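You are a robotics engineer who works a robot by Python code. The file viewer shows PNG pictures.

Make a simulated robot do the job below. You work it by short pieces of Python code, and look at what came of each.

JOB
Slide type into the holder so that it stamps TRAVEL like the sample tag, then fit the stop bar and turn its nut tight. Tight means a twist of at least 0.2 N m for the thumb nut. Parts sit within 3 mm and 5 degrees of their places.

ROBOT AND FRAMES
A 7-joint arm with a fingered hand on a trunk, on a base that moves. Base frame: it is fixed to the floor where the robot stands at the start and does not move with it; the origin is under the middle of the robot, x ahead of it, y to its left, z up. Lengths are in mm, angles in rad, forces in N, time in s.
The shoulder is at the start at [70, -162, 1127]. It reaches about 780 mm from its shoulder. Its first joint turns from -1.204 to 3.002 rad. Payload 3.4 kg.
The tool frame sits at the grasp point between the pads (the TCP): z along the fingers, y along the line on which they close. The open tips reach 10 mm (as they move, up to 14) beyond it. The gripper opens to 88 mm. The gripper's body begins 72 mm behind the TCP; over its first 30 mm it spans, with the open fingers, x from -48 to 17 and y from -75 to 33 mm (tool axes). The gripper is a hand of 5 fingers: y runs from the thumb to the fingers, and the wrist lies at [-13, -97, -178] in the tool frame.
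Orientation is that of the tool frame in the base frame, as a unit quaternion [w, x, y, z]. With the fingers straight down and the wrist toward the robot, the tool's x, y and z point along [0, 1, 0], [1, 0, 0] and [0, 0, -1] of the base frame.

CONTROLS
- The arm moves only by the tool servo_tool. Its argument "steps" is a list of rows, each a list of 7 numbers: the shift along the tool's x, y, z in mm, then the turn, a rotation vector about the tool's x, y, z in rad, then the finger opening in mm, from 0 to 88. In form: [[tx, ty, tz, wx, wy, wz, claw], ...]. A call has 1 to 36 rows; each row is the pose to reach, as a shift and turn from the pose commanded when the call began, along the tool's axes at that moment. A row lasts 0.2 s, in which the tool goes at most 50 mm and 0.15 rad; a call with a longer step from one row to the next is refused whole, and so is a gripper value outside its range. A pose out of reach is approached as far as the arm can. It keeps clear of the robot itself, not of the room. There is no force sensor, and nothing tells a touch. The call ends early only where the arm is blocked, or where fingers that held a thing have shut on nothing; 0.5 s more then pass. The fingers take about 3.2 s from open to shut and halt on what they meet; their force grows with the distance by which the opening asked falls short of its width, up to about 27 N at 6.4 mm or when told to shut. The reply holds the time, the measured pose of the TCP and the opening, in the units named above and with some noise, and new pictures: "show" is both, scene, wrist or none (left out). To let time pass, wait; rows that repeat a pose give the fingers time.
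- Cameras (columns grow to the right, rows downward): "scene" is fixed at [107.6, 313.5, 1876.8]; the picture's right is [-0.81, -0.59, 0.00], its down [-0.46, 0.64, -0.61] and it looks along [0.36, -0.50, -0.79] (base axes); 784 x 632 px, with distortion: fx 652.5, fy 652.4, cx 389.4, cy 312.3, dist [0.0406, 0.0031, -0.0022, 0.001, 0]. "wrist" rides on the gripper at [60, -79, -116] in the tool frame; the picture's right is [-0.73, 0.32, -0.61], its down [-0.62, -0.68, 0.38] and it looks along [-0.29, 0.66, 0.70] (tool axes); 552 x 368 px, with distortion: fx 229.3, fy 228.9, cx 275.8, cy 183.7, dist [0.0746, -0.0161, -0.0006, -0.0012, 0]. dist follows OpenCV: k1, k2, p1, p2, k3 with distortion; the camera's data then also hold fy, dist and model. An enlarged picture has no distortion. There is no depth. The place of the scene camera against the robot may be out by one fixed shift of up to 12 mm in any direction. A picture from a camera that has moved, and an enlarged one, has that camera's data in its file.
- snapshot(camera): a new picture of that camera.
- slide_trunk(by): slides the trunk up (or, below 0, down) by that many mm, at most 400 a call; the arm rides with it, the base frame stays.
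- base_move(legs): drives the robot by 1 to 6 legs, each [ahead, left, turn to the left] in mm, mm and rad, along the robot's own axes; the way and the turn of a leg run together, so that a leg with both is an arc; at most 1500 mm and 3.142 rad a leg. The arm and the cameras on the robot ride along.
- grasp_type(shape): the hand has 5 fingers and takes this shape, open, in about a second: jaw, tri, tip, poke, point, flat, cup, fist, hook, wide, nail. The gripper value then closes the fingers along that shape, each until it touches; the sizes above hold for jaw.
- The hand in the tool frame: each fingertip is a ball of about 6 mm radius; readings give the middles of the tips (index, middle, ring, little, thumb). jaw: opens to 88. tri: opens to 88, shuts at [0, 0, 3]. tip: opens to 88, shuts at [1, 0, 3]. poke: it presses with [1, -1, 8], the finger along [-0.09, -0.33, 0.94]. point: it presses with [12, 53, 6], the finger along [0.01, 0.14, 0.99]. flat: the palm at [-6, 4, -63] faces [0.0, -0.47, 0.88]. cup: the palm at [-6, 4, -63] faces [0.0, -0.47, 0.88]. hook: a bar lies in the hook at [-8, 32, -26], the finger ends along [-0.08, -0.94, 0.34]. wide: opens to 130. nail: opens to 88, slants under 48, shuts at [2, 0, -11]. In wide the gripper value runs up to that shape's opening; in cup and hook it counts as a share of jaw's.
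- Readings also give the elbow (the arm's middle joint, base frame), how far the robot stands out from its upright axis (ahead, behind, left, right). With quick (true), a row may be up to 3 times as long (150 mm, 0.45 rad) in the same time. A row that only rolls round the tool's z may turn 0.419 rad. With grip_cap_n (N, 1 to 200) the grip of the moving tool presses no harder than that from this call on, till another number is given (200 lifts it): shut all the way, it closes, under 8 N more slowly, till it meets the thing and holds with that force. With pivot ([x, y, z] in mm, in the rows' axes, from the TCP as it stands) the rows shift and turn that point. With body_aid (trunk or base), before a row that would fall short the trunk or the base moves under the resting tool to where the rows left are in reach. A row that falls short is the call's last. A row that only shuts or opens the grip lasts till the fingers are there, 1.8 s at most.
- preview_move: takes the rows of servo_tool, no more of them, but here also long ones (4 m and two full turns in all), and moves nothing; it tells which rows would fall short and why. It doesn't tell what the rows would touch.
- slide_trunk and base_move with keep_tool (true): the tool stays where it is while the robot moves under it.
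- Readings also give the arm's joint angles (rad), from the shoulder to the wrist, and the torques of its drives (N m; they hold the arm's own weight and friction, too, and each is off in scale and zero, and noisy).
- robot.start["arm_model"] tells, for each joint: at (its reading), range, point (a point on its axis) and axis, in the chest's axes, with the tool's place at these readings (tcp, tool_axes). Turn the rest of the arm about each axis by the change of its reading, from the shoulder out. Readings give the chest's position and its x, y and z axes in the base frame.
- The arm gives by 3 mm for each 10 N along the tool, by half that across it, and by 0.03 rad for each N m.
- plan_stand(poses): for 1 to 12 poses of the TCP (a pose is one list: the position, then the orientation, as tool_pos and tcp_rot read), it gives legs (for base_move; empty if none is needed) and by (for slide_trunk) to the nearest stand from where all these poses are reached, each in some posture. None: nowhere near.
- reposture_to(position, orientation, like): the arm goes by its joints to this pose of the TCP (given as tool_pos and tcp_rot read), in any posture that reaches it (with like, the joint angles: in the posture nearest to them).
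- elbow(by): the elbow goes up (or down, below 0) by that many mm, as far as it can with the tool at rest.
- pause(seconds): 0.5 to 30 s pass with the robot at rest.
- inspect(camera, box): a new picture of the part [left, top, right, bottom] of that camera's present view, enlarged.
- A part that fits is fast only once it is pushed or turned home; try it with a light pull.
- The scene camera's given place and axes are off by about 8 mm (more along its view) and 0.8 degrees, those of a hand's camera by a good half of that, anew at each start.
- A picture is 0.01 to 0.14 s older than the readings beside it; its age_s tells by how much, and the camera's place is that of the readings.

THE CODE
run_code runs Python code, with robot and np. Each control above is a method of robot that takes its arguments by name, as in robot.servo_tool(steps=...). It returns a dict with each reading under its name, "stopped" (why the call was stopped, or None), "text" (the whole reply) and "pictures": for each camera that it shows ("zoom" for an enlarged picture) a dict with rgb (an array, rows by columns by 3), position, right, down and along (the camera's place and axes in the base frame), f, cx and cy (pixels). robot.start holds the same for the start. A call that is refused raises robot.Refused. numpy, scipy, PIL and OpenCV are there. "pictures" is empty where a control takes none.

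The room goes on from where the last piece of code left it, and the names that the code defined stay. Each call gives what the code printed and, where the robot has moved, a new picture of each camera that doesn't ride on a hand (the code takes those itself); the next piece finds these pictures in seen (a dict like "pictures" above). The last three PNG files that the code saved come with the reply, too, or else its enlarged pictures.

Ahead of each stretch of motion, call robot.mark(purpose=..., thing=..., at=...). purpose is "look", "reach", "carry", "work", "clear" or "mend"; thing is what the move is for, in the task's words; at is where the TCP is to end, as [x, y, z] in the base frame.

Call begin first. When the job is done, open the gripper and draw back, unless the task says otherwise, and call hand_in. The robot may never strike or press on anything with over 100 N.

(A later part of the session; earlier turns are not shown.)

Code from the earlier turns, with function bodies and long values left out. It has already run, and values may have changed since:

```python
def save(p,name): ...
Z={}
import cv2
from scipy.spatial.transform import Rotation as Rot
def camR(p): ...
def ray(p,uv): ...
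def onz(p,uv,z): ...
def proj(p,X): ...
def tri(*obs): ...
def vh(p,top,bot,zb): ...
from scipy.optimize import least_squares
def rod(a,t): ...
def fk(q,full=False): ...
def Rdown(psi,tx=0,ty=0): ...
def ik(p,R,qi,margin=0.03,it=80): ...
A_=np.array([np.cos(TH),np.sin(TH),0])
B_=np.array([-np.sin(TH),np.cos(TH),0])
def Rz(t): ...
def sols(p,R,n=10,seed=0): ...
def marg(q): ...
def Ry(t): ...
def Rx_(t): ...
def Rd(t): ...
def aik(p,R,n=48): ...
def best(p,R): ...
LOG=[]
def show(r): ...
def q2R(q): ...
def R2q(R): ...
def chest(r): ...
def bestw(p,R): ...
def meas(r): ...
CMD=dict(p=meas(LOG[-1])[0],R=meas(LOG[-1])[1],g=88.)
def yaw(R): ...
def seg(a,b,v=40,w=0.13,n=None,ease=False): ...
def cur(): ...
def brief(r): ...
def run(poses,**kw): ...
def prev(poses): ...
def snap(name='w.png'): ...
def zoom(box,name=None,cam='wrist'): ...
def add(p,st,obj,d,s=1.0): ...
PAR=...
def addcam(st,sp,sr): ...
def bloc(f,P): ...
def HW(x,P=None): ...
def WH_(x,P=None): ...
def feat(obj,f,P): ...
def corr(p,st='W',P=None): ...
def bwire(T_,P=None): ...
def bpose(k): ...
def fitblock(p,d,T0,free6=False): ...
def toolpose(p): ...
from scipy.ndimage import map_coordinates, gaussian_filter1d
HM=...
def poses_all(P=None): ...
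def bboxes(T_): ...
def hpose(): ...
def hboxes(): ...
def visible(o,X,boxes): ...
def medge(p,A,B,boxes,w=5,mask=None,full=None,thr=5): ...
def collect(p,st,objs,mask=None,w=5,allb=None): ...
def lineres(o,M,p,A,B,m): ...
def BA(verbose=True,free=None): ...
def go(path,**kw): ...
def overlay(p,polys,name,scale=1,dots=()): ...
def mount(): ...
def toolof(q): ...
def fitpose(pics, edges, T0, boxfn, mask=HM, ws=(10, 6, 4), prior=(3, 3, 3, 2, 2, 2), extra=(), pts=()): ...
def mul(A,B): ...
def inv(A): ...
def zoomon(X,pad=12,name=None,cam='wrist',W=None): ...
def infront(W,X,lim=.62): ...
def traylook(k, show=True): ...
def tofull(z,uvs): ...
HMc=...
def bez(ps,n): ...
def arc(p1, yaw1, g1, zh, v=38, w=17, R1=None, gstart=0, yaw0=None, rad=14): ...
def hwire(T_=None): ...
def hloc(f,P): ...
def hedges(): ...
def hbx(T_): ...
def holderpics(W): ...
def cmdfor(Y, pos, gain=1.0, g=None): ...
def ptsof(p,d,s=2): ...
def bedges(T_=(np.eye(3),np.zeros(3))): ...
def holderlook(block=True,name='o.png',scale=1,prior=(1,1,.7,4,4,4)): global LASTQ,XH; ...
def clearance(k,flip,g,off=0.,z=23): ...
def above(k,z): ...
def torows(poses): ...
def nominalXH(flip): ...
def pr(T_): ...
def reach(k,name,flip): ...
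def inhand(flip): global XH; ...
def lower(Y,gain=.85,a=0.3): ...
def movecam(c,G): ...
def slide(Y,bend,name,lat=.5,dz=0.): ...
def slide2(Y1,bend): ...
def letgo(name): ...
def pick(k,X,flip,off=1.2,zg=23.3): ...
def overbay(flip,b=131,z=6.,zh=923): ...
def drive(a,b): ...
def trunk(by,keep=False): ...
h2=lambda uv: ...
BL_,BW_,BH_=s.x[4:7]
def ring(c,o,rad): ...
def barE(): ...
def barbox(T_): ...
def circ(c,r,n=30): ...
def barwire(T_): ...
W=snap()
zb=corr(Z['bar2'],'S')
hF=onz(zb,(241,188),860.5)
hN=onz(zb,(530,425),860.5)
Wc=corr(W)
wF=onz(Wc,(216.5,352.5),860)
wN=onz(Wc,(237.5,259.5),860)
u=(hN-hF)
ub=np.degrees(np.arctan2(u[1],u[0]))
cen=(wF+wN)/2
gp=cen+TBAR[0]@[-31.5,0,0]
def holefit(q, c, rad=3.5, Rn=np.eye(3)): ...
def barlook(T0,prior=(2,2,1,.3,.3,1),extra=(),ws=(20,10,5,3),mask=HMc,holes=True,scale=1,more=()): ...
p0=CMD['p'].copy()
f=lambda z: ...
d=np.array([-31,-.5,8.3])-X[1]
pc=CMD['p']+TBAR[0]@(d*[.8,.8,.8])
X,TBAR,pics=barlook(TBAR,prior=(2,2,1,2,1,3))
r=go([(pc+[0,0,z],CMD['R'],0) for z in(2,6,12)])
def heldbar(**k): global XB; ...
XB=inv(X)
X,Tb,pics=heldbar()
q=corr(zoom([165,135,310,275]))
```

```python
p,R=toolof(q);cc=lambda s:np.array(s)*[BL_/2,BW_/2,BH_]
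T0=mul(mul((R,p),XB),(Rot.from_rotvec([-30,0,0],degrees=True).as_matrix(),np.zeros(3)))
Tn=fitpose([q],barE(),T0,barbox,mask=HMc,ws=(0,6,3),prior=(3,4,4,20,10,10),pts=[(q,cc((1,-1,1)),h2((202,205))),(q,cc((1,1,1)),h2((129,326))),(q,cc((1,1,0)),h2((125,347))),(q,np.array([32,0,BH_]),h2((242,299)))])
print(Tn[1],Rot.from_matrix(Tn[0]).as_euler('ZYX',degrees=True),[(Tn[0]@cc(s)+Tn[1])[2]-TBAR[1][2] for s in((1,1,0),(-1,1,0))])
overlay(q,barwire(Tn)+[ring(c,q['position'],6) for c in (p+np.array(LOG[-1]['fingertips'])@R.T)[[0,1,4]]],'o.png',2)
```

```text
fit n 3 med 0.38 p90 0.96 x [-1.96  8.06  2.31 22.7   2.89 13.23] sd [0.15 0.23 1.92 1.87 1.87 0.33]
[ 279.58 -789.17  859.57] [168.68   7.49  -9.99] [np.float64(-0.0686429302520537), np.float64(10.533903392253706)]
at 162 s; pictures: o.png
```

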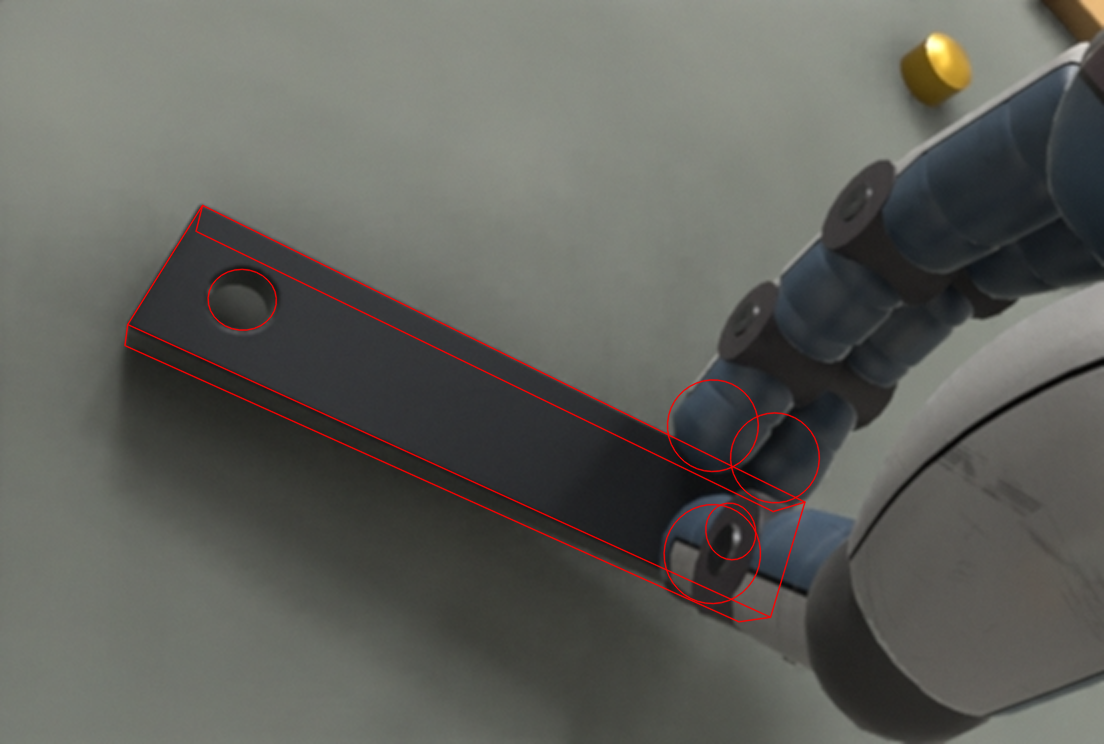

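```python
ZT2=TBAR[1][2]
TBAR=(Rz(np.radians(168.7)),np.r_[Tn[1][:2],ZT2])
pc=CMD['p']-[0,0,8.5];R0_=CMD['R'].copy()
tg=(TBAR[1]+TBAR[0]@[-21,-.5,12.5],Rdown(78.7,-3),29);print((tg[1]@[0,-12,0])[2])
robot.mark(purpose='mend',thing='stop bar',at=[float(v) for v in tg[0]])
r=go([(CMD['p']-[0,0,5],R0_,0),(pc,R0_,0),(pc,R0_,29)],grip_cap_n=9)
X,TBAR,pics=barlook(TBAR,mask=HM,prior=(3,3,1,.3,.3,3))
yb=np.degrees(np.arctan2(TBAR[0][1,0],TBAR[0][0,0]))%360
tg=(CMD['p']+TBAR[0]@(np.array([-21,-.5,12.5])-X[1]),Rdown(yb-90,-3),29);print(tg[0]-CMD['p'],yb)
```

```text
-0.628031474915326
t 163.2 stop None p [ 309.3 -791.6  865.6] yaw 70.30 tilt [0. 0.] dp [ 0.76 -0.72  1.55] open 28.7 q [ 1.25  1.36 -1.96  1.79 -1.    0.53  1.81] tq [ 4.85  3.87  4.66  0.72  0.27 -0.05  0.03]
  hole 1 [207.39 130.72] 0.9
  hole -1 [355.06 211.29] 0.87
  fit n 10 med 0.22 p90 0.47 x [ 1.74 -0.81 -1.09  0.01 -0.02  0.37] sd [0.05 0.13 0.22 0.27 0.25 0.15]
tool in bar [-30.65  -1.04  12.65] yaw -98.66 tilt [ 0.13 -0.13]
[-9.58  1.3  -0.15] 169.0747468935107
at 163 s; pictures: scene, o1.png, o2.png
```

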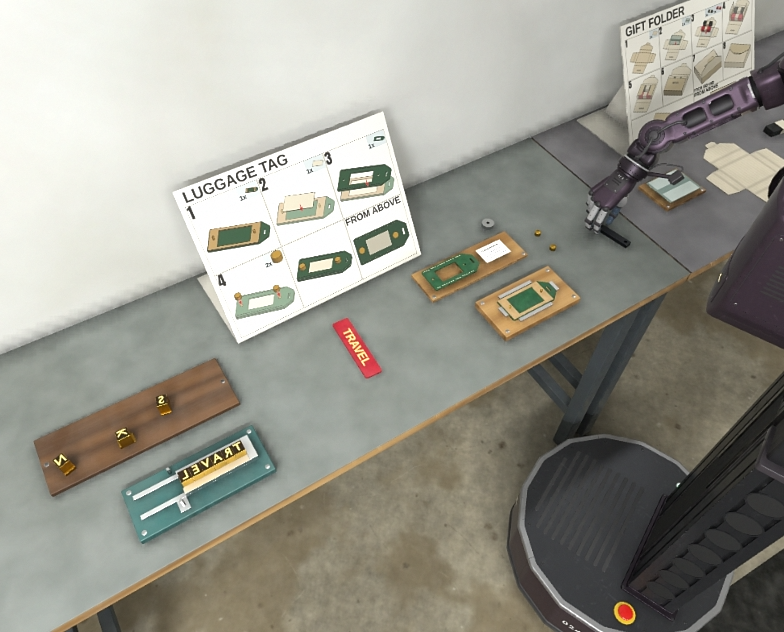

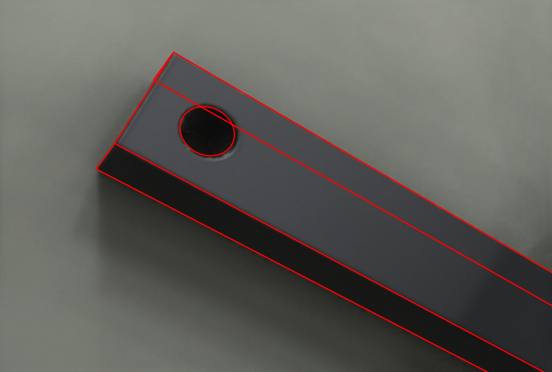

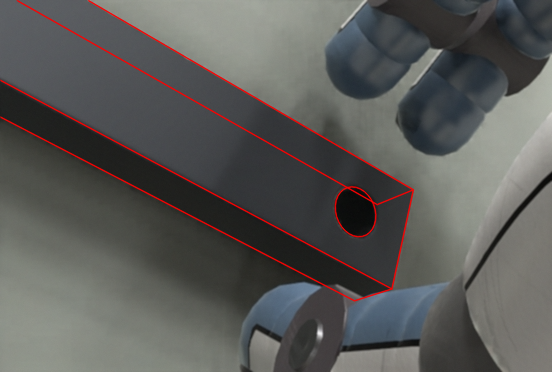

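```python
tg=(tg[0]-[0,0,1],tg[1],29);lo=(tg[0]-[0,0,3.6],tg[1],29)
r=go(seg(cur(),tg,n=2)+[lo,(lo[0],lo[1],0)],grip_cap_n=9);print(r['fingertips'])
X,TBAR,pics=barlook(TBAR,prior=(2,2,1,2,1,3));print(X[1]+np.array(r['fingertips'])@X[0].T)
q=corr(zoom([220,198,310,274]));overlay(q,[],'o.png',2)
```

```text
t 165.8 stop None p [ 298.4 -792.2  861.1] yaw 78.98 tilt [0.51 2.94] dp [-0.56 -2.62  1.79] open 7.5 q [ 1.18  1.35 -1.91  1.73 -0.85  0.64  1.53] tq [ 3.6   2.81  3.45  0.81  0.23 -0.1  -0.04]
[[8.1, 7.2, 4.1], [-7.1, 7.3, 2.6], [-21.4, -5.9, -49.8], [-30.0, -7.3, -55.4], [0.0, -16.3, 3.2]]
  hole 1 [227.7  153.46] 0.9
  hole -1 [328.31 212.  ] 0.18
  fit n 4 med 0.77 p90 20.86 x [-1.74 -1.22  0.13 -0.14  0.09 -0.84] sd [0.13 0.62 0.95 2.   0.92 0.63]
tool in bar [-20.12   0.39   9.14] yaw -89.02 tilt [ 0.15 -2.73]
[[-11.89  -6.85   5.4 ]
 [-27.09  -7.14   6.88]
 [-41.75   8.29  58.56]
 [-50.39   9.81  64.07]
 [-20.39  16.52   5.16]]
at 166 s; pictures: scene, o1.png, o2.png, o.png
```

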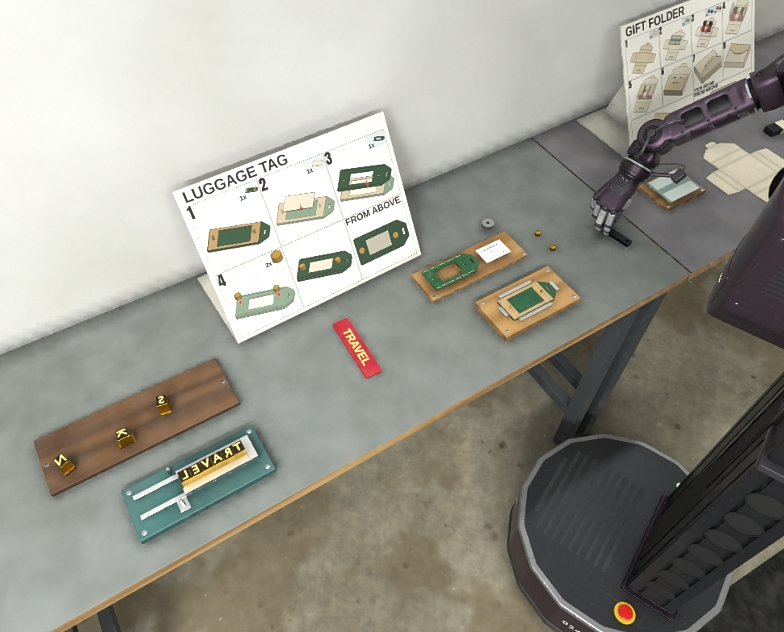

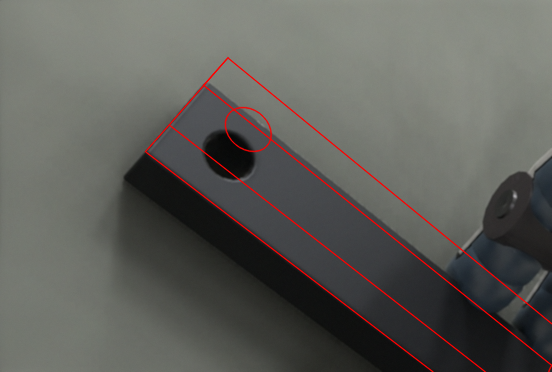

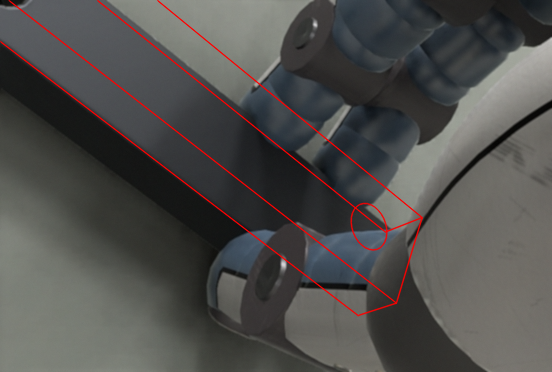

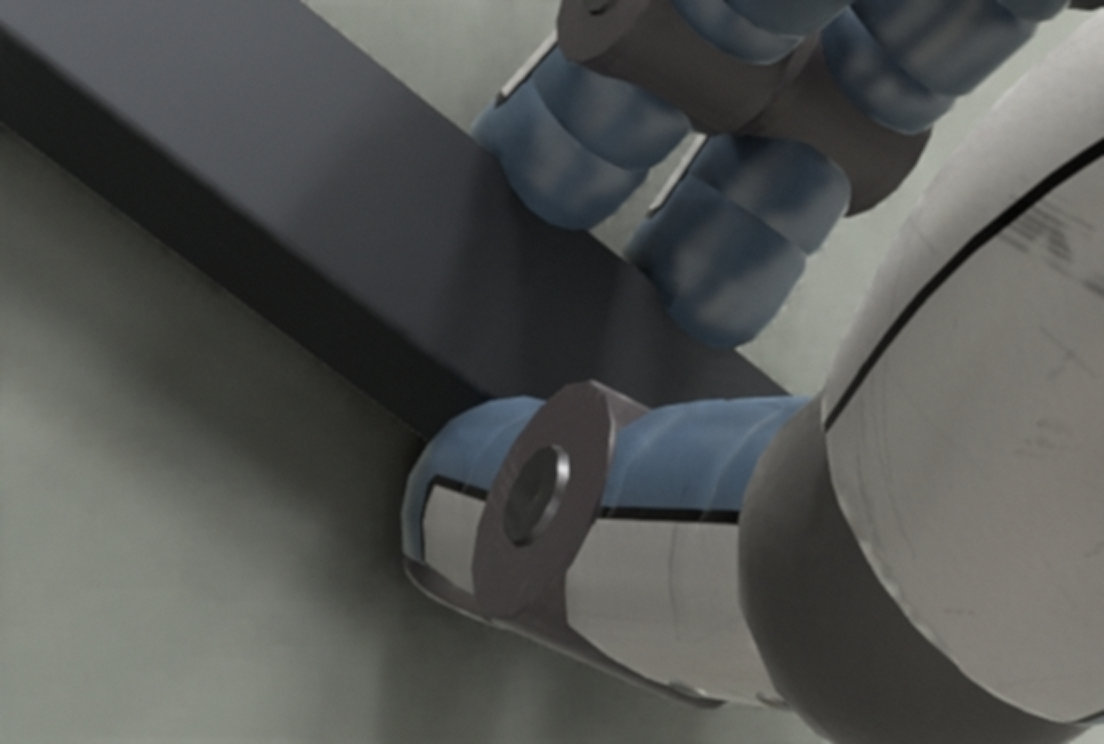

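```python
def barlook(T0,prior=(2,2,1,.3,.3,1),extra=(),ws=(16,9,5,3),mask=HMc,scale=1,more=(),hole=True):
    W=corr(snap(None));pics=[zoomon(np.array([[x,y,z] for x in xs for y in(-8,8) for z in(0,9)])@T0[0].T+T0[1],12,W=W) for xs in((0,41),(-41,0))]
    pts=[];c=np.array([32.,0,BH_])
    if hole:
        uv,sc=holefit(pics[0],T0[0]@c+T0[1],Rn=T0[0]);print('  hole',uv,round(float(sc),2))
        if sc>.5: pts=[(pics[0],c,uv+[1.5,1.5])]
    Tb=fitpose(pics,barE(),T0,barbox,mask=mask,ws=((0,) if pts else ())+tuple(ws),prior=prior,extra=extra,pts=pts);p,R=toolof(W)
    for i,q in enumerate(pics): overlay(q,barwire(Tb)+list(more),f'o{i+1}.png',scale)
    X=mul(inv(Tb),(R,p));print('tool in bar',X[1],'bar ypr',Rot.from_matrix(Tb[0]).as_euler('ZYX',degrees=True));return X,Tb,pics
X,TBAR,pics=barlook(mul(TBAR,(np.eye(3),np.array([0,4.5,0]))),prior=(2,2,1,2,1,2));XB=inv(X)
pc=CMD['p'].copy()
r=go([(pc+[0,0,z],CMD['R'],0) for z in(3,8,15)]);print(r['fingertips'])
def heldbar(prior=(1,2,.5,2,2,2),**k):
    global XB
    p,R=toolof(corr(snap(None)));X,Tb,pics=barlook(mul((R,p),XB),prior=prior,**k);XB=inv(X);return X,Tb,pics
z=zoom([575,195,640,260],'z.png','scene');X,Tb,pics=heldbar()
```

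```text
hole [229.8  130.26] 0.9
  fit n 9 med 0.33 p90 0.73 x [ 0.05  0.71 -0.5  -0.29 -0.44  0.41] sd [0.06 0.4  0.58 0.61 0.5  0.34]
tool in bar [-20.17  -4.69   9.77] bar ypr [168.65  -0.37  -0.42]
t 166.9 stop None p [ 298.7 -789.6  873.3] yaw 78.98 tilt [0.64 3.05] dp [-0.26 -0.02 -1.01] open 7.6 q [ 1.21  1.38 -1.9   1.77 -0.88  0.66  1.58] tq [4.59 4.02 4.84 0.55 0.53 0.07 0.  ]
[[8.1, 7.2, 4.1], [-7.1, 7.3, 2.6], [-21.2, -5.1, -53.7], [-31.6, -4.6, -58.8], [0.0, -16.3, 3.2]]
  hole [223.27 144.3 ] 0.75
  fit n 9 med 0.26 p90 1.44 x [-0.6   1.11 -0.23  0.14  3.04  2.34] sd [0.06 0.28 0.44 0.62 0.62 0.37]
tool in bar [-20.02  -4.98   8.96] bar ypr [170.75   2.72  -0.5 ]
at 167 s; pictures: scene, z.png, o1.png, o2.png
```

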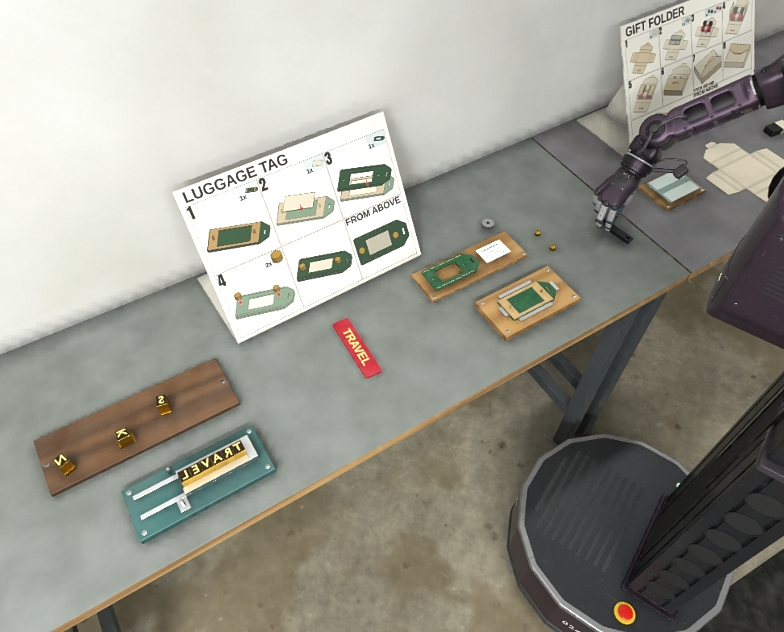

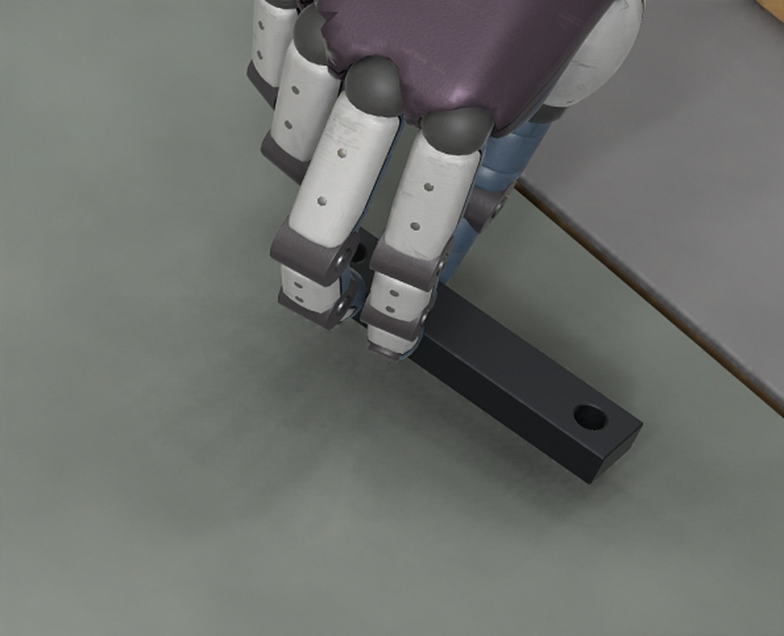

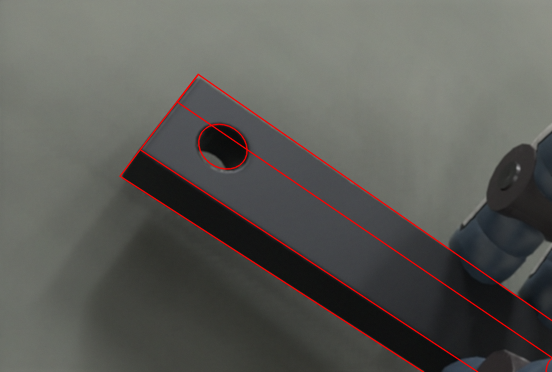

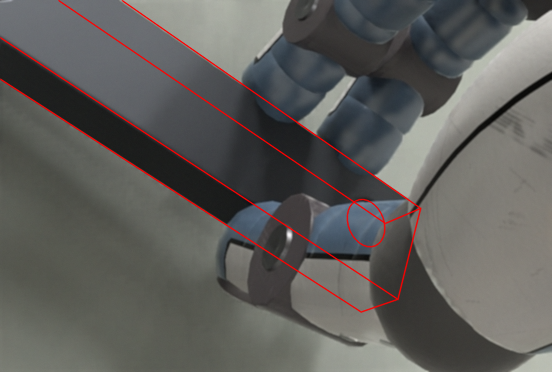

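```python
robot.mark(purpose='carry',thing='stop bar',at=[float(v) for v in HW([18,123.5,12])])
r=trunk(140,True);print(r['fingertips'])
X,Tb,pics=heldbar()
```

```text
{'stopped': None, 'time': 169.6, 'tool_pos': [299.3, -791.1, 873.2], 'tcp_rot': [0.003, 0.096, 0.995, 0.027], 'opening': 7.6, 'joint angles': [0.82, 1.049, -1.819, 1.272, -0.457, 0.593, 1.035], 'robot x, y, heading': [-53.9, -510.2, 0.015], 'chest position': [-55.4, -514.5, 1390.4], 'elbow': [146.1, -922.1, 1263.0]}
[[8.1, 7.2, 4.1], [-7.1, 7.3, 2.6], [-21.7, -3.6, -54.9], [-31.6, -4.6, -58.8], [0.0, -16.3, 3.2]]
  hole [228.43 123.93] 0.74
  fit n 8 med 0.40 p90 1.22 x [ 0.23 -0.5  -0.22  0.04  0.83 -1.68] sd [0.08 0.28 0.44 0.63 0.96 0.61]
tool in bar [-20.16  -5.08   8.89] bar ypr [169.08   3.55  -0.55]
at 170 s; pictures: scene, o1.png, o2.png
```

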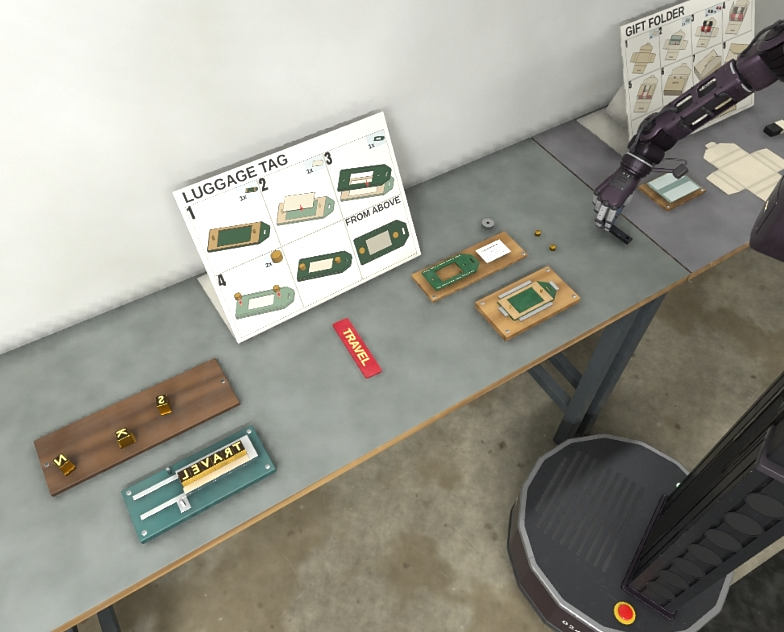

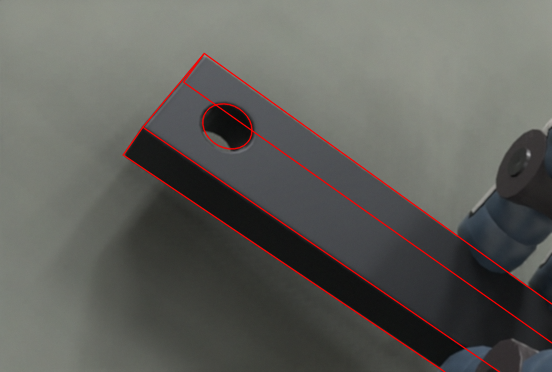

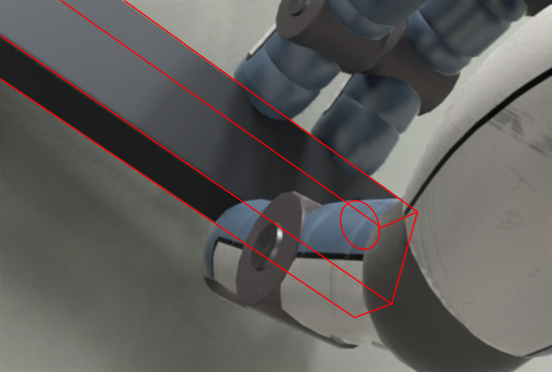

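```python
p0=CMD['p'].copy();R0_=CMD['R'].copy();p1=512*A_-628*B_+[0,0,928.];R1=Rz(np.radians(PAR['hyaw']+180-169.5))@R0_
C=bez([p0,p0+[0,0,45],p1],0);n=8;s=np.arange(1,n+1)/n;s=.4*s+.6*(3*s**2-2*s**3);rv=Rot.from_matrix(R0_.T@R1).as_rotvec()
r=go([(C[int(t*399)],R0_@Rot.from_rotvec(rv*t).as_matrix(),0) for t in s]);print(r['fingertips'])
X,Tb,pics=heldbar()
assert abs(X[1][2]-9)<1.5 and abs(Rot.from_matrix(Tb[0]).as_euler('ZYX',degrees=True)[1])<8
r=drive(146,525);print(r['fingertips']);W=snap();z=zoom([140,425,230,525],'z.png','scene');print(WH_(CMD['p']))
```

```text
t 171.7 stop None p [ 229.  -777.3  927.7] yaw 67.27 tilt [1.28 2.9 ] dp [ 0.37  0.04 -0.3 ] open 7.6 q [ 0.84  1.35 -1.9   1.81 -0.51  0.23  1.19] tq [3.75 8.73 3.13 1.47 0.06 0.17 0.09]
[[8.1, 7.2, 4.1], [-7.1, 7.3, 2.6], [-21.7, -3.6, -54.9], [-31.6, -4.6, -58.8], [0.0, -16.3, 3.2]]
  hole [226.98 128.72] 0.71
  fit n 8 med 0.25 p90 0.78 x [ 0.01 -0.14 -0.28  0.17  0.65 -0.34] sd [0.07 0.28 0.43 0.6  0.93 0.6 ]
tool in bar [-20.18  -5.05   8.96] bar ypr [157.06   4.12  -0.62]
{'stopped': None, 'time': 177.1, 'tool_pos': [621.1, 162.3, 928.7], 'tcp_rot': [0.007, 0.202, 0.979, 0.027], 'opening': 7.6, 'joint angles': [0.852, 1.36, -1.925, 1.845, -0.532, 0.192, 1.203], 'robot x, y, heading': [338.7, 431.4, 0.007], 'chest position': [343.5, 420.9, 1388.7], 'elbow': [477.1, -27.6, 1322.6]}
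[[8.1, 7.2, 4.1], [-7.1, 7.3, 2.6], [-21.7, -3.6, -54.9], [-31.6, -4.6, -58.8], [0.0, -16.3, 3.2]]
[ 14.76 124.11  63.76]
at 177 s; pictures: scene, o2.png, w.png, z.png
```

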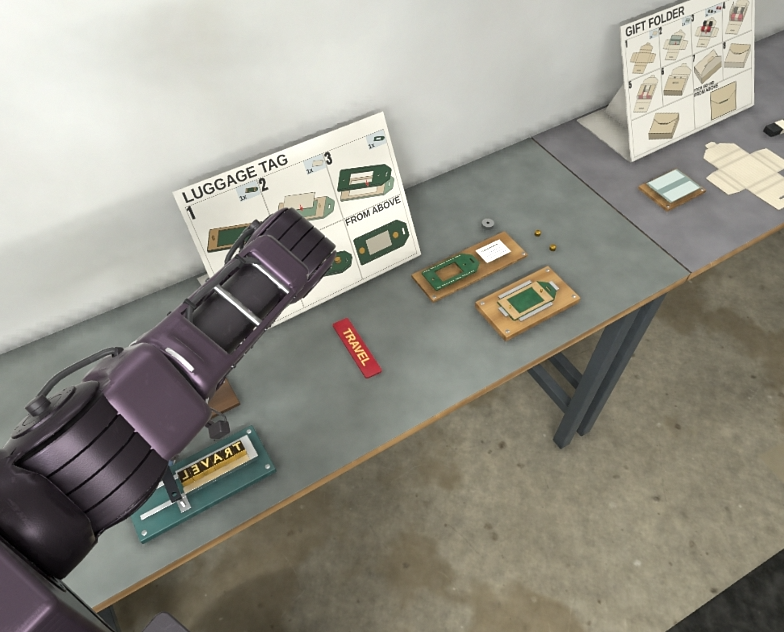

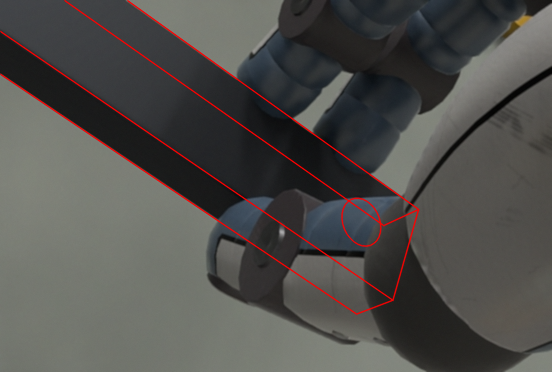

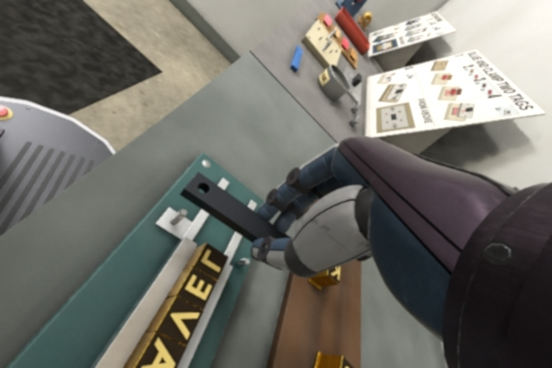

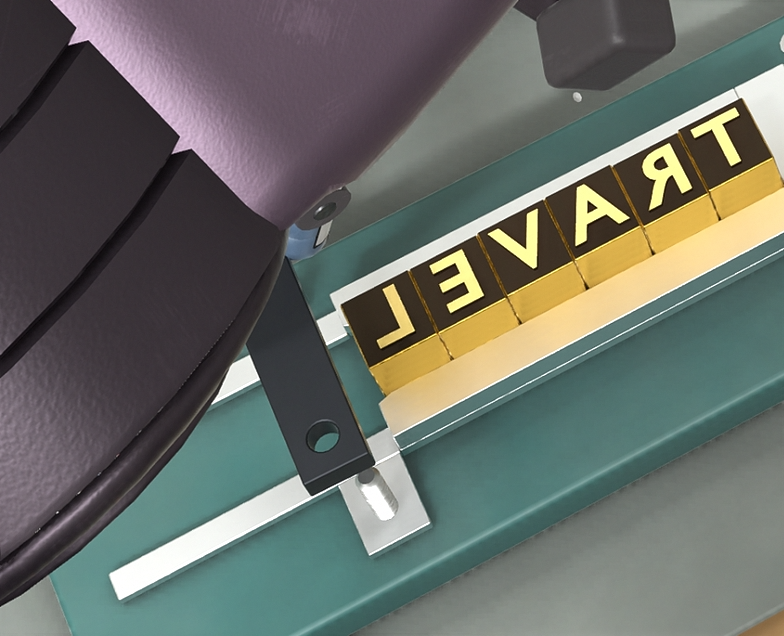

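```python
def fitpose2(jobs,T0,boxfn,ws,prior,extra=(),pts=()):
    # jobs: (picture, edges, mask)
    R0b,t0=T0;x=np.zeros(6)
    def mk(x): return R0b@Rot.from_rotvec(np.radians(x[3:])).as_matrix(),t0+R0b@x[:3]
    for w in ws:
        R,t=mk(x);bx=boxfn((R,t))+list(extra);M=[]
        if w>0:
          for p,edges,mask in jobs:
            for a,b in edges:
                m=medge(p,R@a+t,R@b+t,bx,w,mask)
                if m is not None: M.append((p,camR(p).T,a,b,m))
        def res(x,rob=True):
            R,t=mk(x);d=np.concatenate([lineres(p['position'],Mc,p,R@a+t,R@b+t,m) for p,Mc,a,b,m in M]+[proj(p,R@a+t)[0]-uv for p,a,uv in pts])
            if not rob: return d
            c=1.2 if 0<w<=4 else (3 if w else 30)
            return np.r_[np.sign(d)*c*np.sqrt(np.log1p((d/c)**2)),x/np.array(prior)]
        s=least_squares(res,x,x_scale='jac');x=s.x
    e=np.abs(res(x,False));sd=np.sqrt(np.diag(np.linalg.inv(s.jac.T@s.jac)))
    print('  fit2 n',len(M),'med %.2f p90 %.2f'%(np.median(e),np.percentile(e,90)),'x',x,'sd',sd);return mk(x)
def posts(Th):
    return [circ([PAR[a],PAR[b],z],r_)@Th[0].T+Th[1] for a,b,h in(('sa','sb','sh'),('pa','pb','ph')) for z,r_ in((PAR[h],2),(PAR[h]-3,3))]
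def barinholder(scene=True,prior=(1,1,.5,2,2,2)):
    global XB
    X,Tb,pics=heldbar(prior=prior,hole=False);W=corr(snap(None));p,R=toolof(W)
    Th=fitpose(holderpics(W),hedges(),hpose(),hbx,ws=(16,9,5,3),prior=(3,3,2,.25,.25,.6),extra=barbox(Tb))
    zs=movecam(corr(zoom([155,462,215,520],None,'scene'),'S'),mul(Th,inv(hpose())))
    if scene:
        E=[(np.r_[max(a[0],8),a[1:]],b) for a,b in barE() if b[0]>0]
        Tb=fitpose2([(pics[0],barE(),HMc),(pics[1],barE(),HMc),(zs,E,None)],Tb,barbox,(9,5,3),(1,1,1,2,2,2),extra=hbx(Th));XB=mul(inv((R,p)),Tb)
    Y=mul(inv(Th),Tb);Xt=mul(inv(Th),(R,p))
    print('tool',Xt[1],'cmd',WH_(CMD['p']),'ypr',Rot.from_matrix(Y[0]).as_euler('ZYX',degrees=True))
    print('stud hole (bottom)',Y[0]@[32,0,0]+Y[1],'pin hole',Y[0]@[-32,0,0]+Y[1],'tips',(Xt[1]+np.array(LOG[-1]['fingertips'])@Xt[0].T)[[0,1,4]].round(1).tolist())
    for i,q in enumerate(pics): overlay(q,barwire(Tb)+posts(Th)+hwire(Th),f'o{i+1}.png')
    overlay(zs,barwire(Tb)+posts(Th),'z.png');return Y,Th,Xt
Y,Th,Xt=barinholder();print(PAR['sa'],PAR['sb'],PAR['pa'],PAR['pb'])
```

```text
fit n 8 med 0.19 p90 0.43 x [ 0.01 -0.18 -0.26  0.24  0.26 -0.06] sd [0.07 0.27 0.41 0.58 0.9  0.59]
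tool in bar [-20.2   -4.87   9.15] bar ypr [156.42   4.7   -0.17]
  fit n 23 med 0.19 p90 0.69 x [ 1.78 -1.57  0.    0.03 -0.09  0.01] sd [0.08 0.18 0.32 0.15 0.2  0.07]
  fit2 n 13 med 0.33 p90 2.00 x [ 0.05 -1.04 -1.43 -0.76  0.03 -0.07] sd [0.1  0.19 0.28 0.52 0.48 0.3 ]
tool [ 15.51 124.69  62.94] cmd [ 14.76 124.11  63.76] ypr [178.73   4.65  -0.9 ]
stud hole (bottom) [-35.79 121.98  48.16] pin hole [ 27.98 120.57  53.35] tips [[7.5, 132.2, 59.2], [22.7, 132.0, 60.8], [15.3, 108.6, 58.9]]
-33.995776282052425 118.49687107595145 29.933688334698928 118.51687238444927
at 177 s; pictures: o1.png, o2.png, z.png
```

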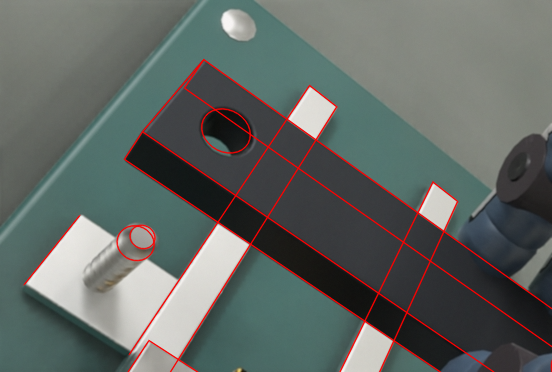

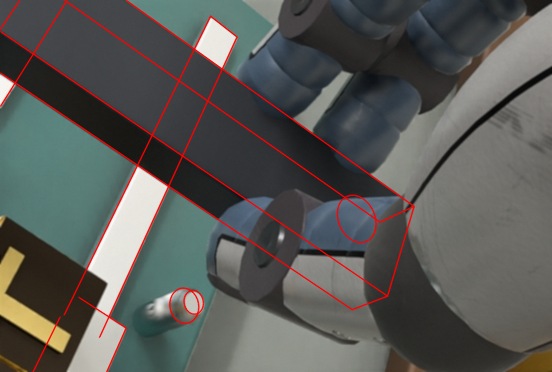

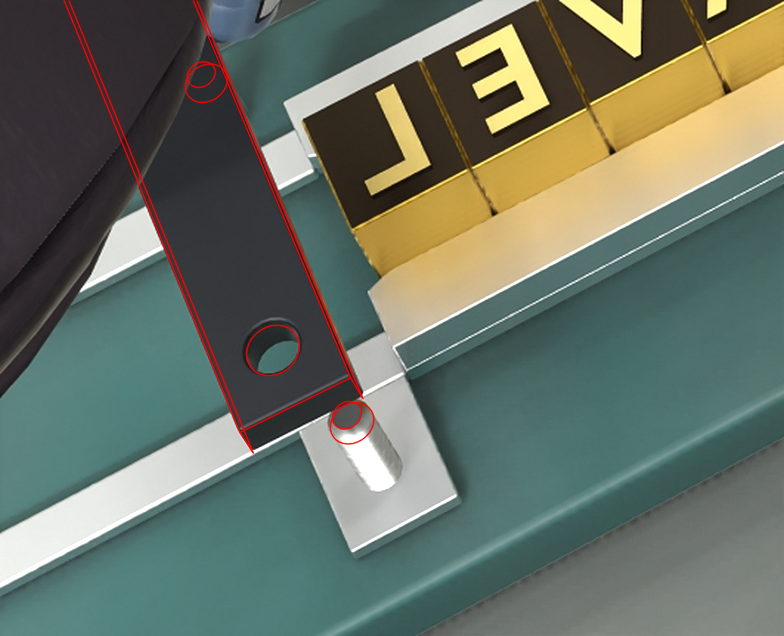

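```python
RB=Rz(np.pi)
def barcmd(Y,pos,gain=1.,Rt_=None):
    Rt_=RB if Rt_ is None else Rt_
    Rh=hpose()[0];dR=Rh@Rot.from_rotvec(np.array(gain)*Rot.from_matrix(Rt_@Y[0].T).as_rotvec()).as_matrix()@Rh.T
    c=CMD['p']+CMD['R']@XB[1];R1=dR@CMD['R']
    return (c+Rh@(np.array(pos,float)-Y[1])-R1@XB[1],R1,CMD['g'])
r=go(seg(cur(),barcmd(Y,[-2.03,118.7,27.3],[.5,.9,1]),n=5,ease=True));print(r['fingertips'])
Y,Th,Xt=barinholder()
```

```text
t 178.9 stop None p [624.1 159.7 904.6] yaw 67.51 tilt [-2.57  4.13] dp [1.35 0.32 0.83] open 7.6 q [ 0.81  1.28 -1.89  1.7  -0.48  0.29  1.19] tq [3.98 8.74 2.94 1.42 0.1  0.22 0.1 ]
[[8.1, 7.2, 4.1], [-7.1, 7.3, 2.6], [-21.7, -3.6, -54.9], [-31.6, -4.6, -58.8], [0.0, -16.3, 3.2]]
  fit n 8 med 0.18 p90 0.32 x [-0.    0.15  0.17  0.22 -0.03  0.13] sd [0.07 0.26 0.41 0.59 0.91 0.6 ]
tool in bar [-20.26  -4.08  10.37] bar ypr [157.57   0.52  -0.33]
  fit n 19 med 0.20 p90 0.88 x [-0.26 -0.94  0.31  0.05 -0.04  0.13] sd [0.06 0.22 0.29 0.16 0.23 0.07]
  fit2 n 13 med 0.21 p90 0.50 x [-0.01  0.16  0.25  0.02  0.04  0.01] sd [0.09 0.13 0.21 0.47 0.36 0.23]
tool [ 18.42 123.87  39.24] cmd [ 17.4  122.04  38.83] ypr [179.84   0.52  -0.26]
stud hole (bottom) [-33.76 119.82  28.63] pin hole [ 30.23 119.64  29.22] tips [[10.1, 131.2, 36.1], [25.3, 131.3, 36.5], [18.2, 107.7, 35.3]]
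at 179 s; pictures: scene, o1.png, o2.png, z.png
```

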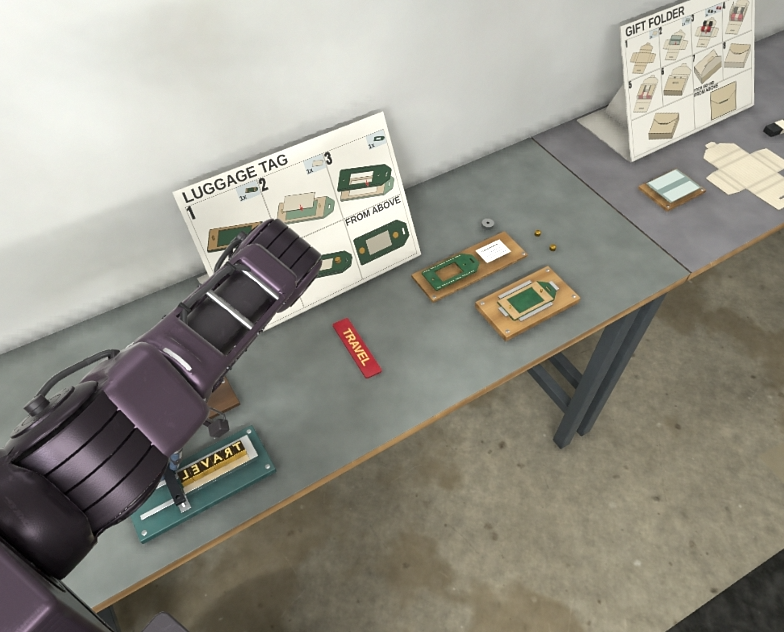

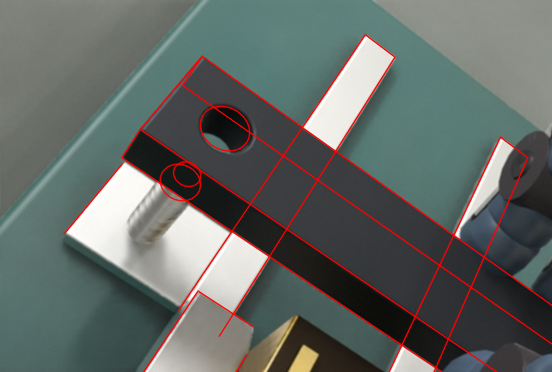

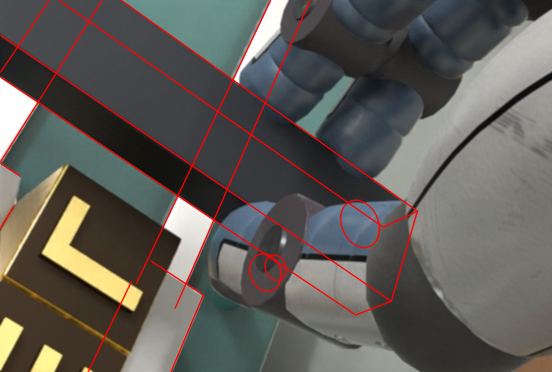

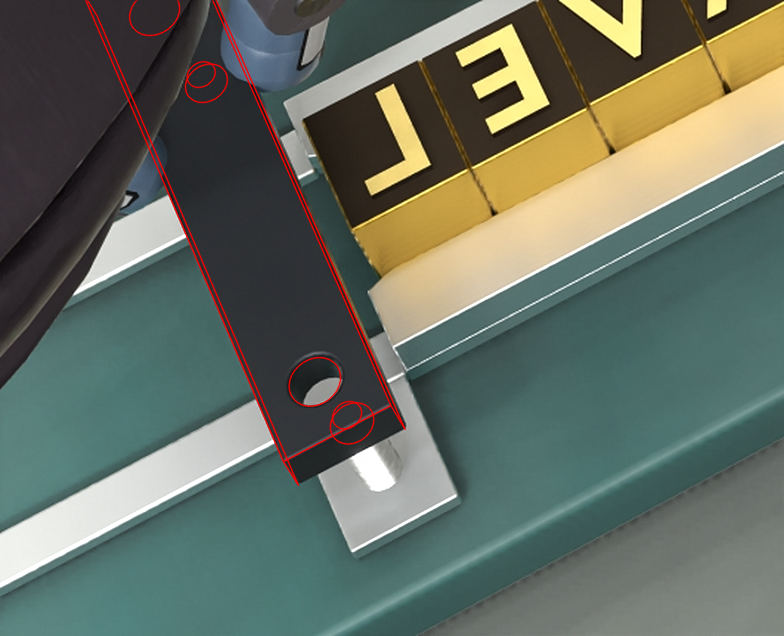

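```python
r=go([barcmd(Y,[-2.25,118.6,z],[0,0,.8]) for z in(27,25,23,21)]);print(r['fingertips'])
Y,Th,Xt=barinholder()
```

```text
t 180.0 stop None p [623.2 159.9 897.1] yaw 67.87 tilt [-2.71  4.03] dp [1.32 1.33 1.26] open 7.6 q [ 0.77  1.26 -1.86  1.67 -0.45  0.31  1.14] tq [3.17 7.9  3.23 0.96 0.25 0.41 0.  ]
[[8.1, 7.2, 4.1], [-7.1, 7.3, 2.6], [-21.7, -3.6, -54.9], [-31.6, -4.6, -58.8], [0.0, -16.3, 3.2]]
  fit n 8 med 0.38 p90 1.39 x [-0.04 -0.31  0.34 -0.23 -1.29 -0.8 ] sd [0.12 0.27 0.41 0.6  1.12 0.74]
tool in bar [-20.06  -4.23  10.21] bar ypr [157.16  -0.76  -0.57]
  fit n 17 med 0.23 p90 0.93 x [-0.94 -0.96  0.31  0.05 -0.05  0.03] sd [0.06 0.23 0.3  0.16 0.23 0.08]
  fit2 n 13 med 0.19 p90 0.51 x [ 0.22  0.45  0.67  0.24 -1.05  0.73] sd [0.09 0.13 0.21 0.46 0.36 0.23]
tool [ 17.4  123.2   31.44] cmd [ 16.9  120.96  30.9 ] ypr [-179.74   -1.86   -0.29]
stud hole (bottom) [-35.04 118.64  23.19] pin hole [ 28.93 118.92  21.11] tips [[9.0, 130.5, 28.3], [24.2, 130.7, 28.7], [17.3, 107.1, 27.5]]
at 180 s; pictures: scene, o1.png, o2.png, z.png
```

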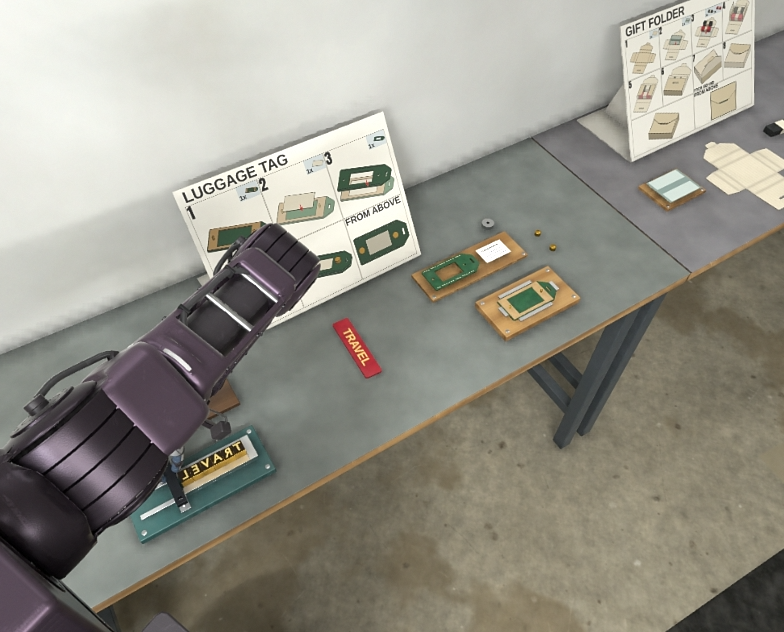

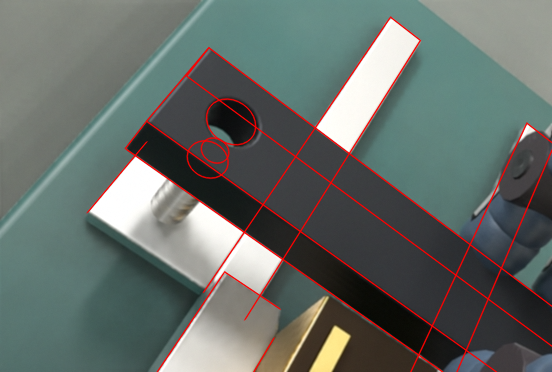

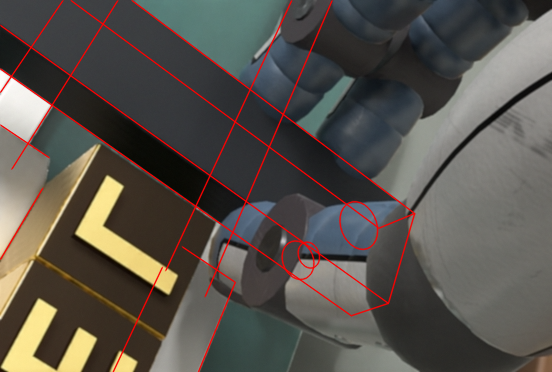

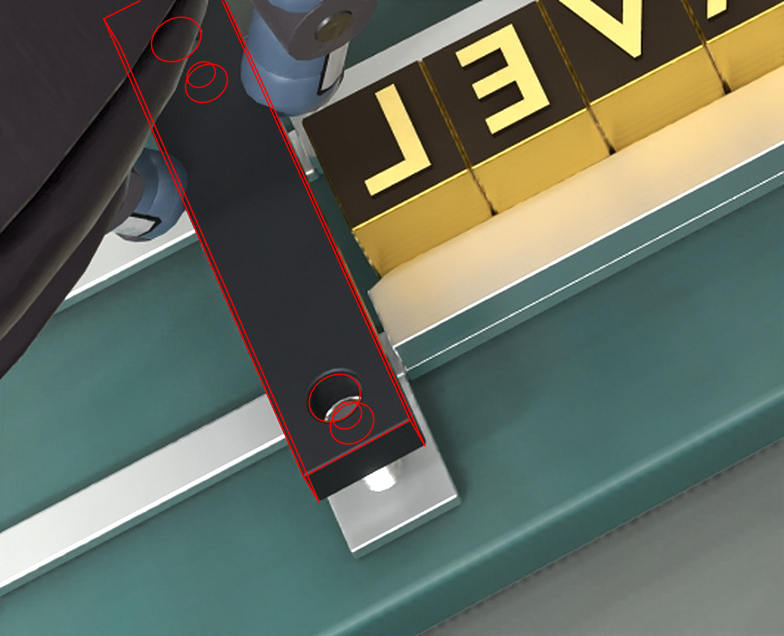

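```python
def nudge(ds,g=None,**k):
    p0=CMD['p'].copy();Rh=hpose()[0]
    r=go([(p0+Rh@np.array(d,float),CMD['R'].copy(),CMD['g'] if g is None else g) for d in ds],**k);print(r['fingertips']);return r
nudge([(.9,-.1,0),(.9,-.2,-1.5),(.9,-.2,-3)])
Y,Th,Xt=barinholder()
```

```text
t 181.1 stop None p [623.8 159.2 892.9] yaw 67.98 tilt [-2.72  4.02] dp [1.16 1.16 0.06] open 7.6 q [ 0.75  1.25 -1.85  1.66 -0.44  0.31  1.13] tq [4.17 9.24 2.85 1.38 0.09 0.25 0.09]
[[8.1, 7.2, 4.1], [-7.1, 7.3, 2.6], [-21.7, -3.6, -54.9], [-31.6, -4.6, -58.8], [0.0, -16.3, 3.2]]
  fit n 7 med 0.30 p90 1.56 x [-0.26  0.42 -0.2   0.15  1.97  0.17] sd [0.11 0.3  0.44 0.62 1.15 0.76]
tool in bar [-20.07  -4.73   9.45] bar ypr [158.06   0.2   -0.16]
  fit n 13 med 0.24 p90 0.96 x [ 0.93  1.85  0.41 -0.   -0.07 -0.03] sd [0.08 0.26 0.37 0.24 0.23 0.08]
  fit2 n 9 med 0.10 p90 0.29 x [ 0.06 -0.36 -0.54 -0.02  0.76 -0.42] sd [0.12 0.32 0.45 0.56 0.67 0.48]
tool [ 17.86 118.77  28.14] cmd [ 17.8  120.76  27.9 ] ypr [-179.94    0.89   -0.19]
stud hole (bottom) [-34.21 114.22  17.6 ] pin hole [ 29.79 114.29  18.59] tips [[9.4, 126.1, 25.0], [24.7, 126.3, 25.4], [17.8, 102.6, 24.2]]
at 181 s; pictures: scene, o1.png, o2.png, z.png
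```

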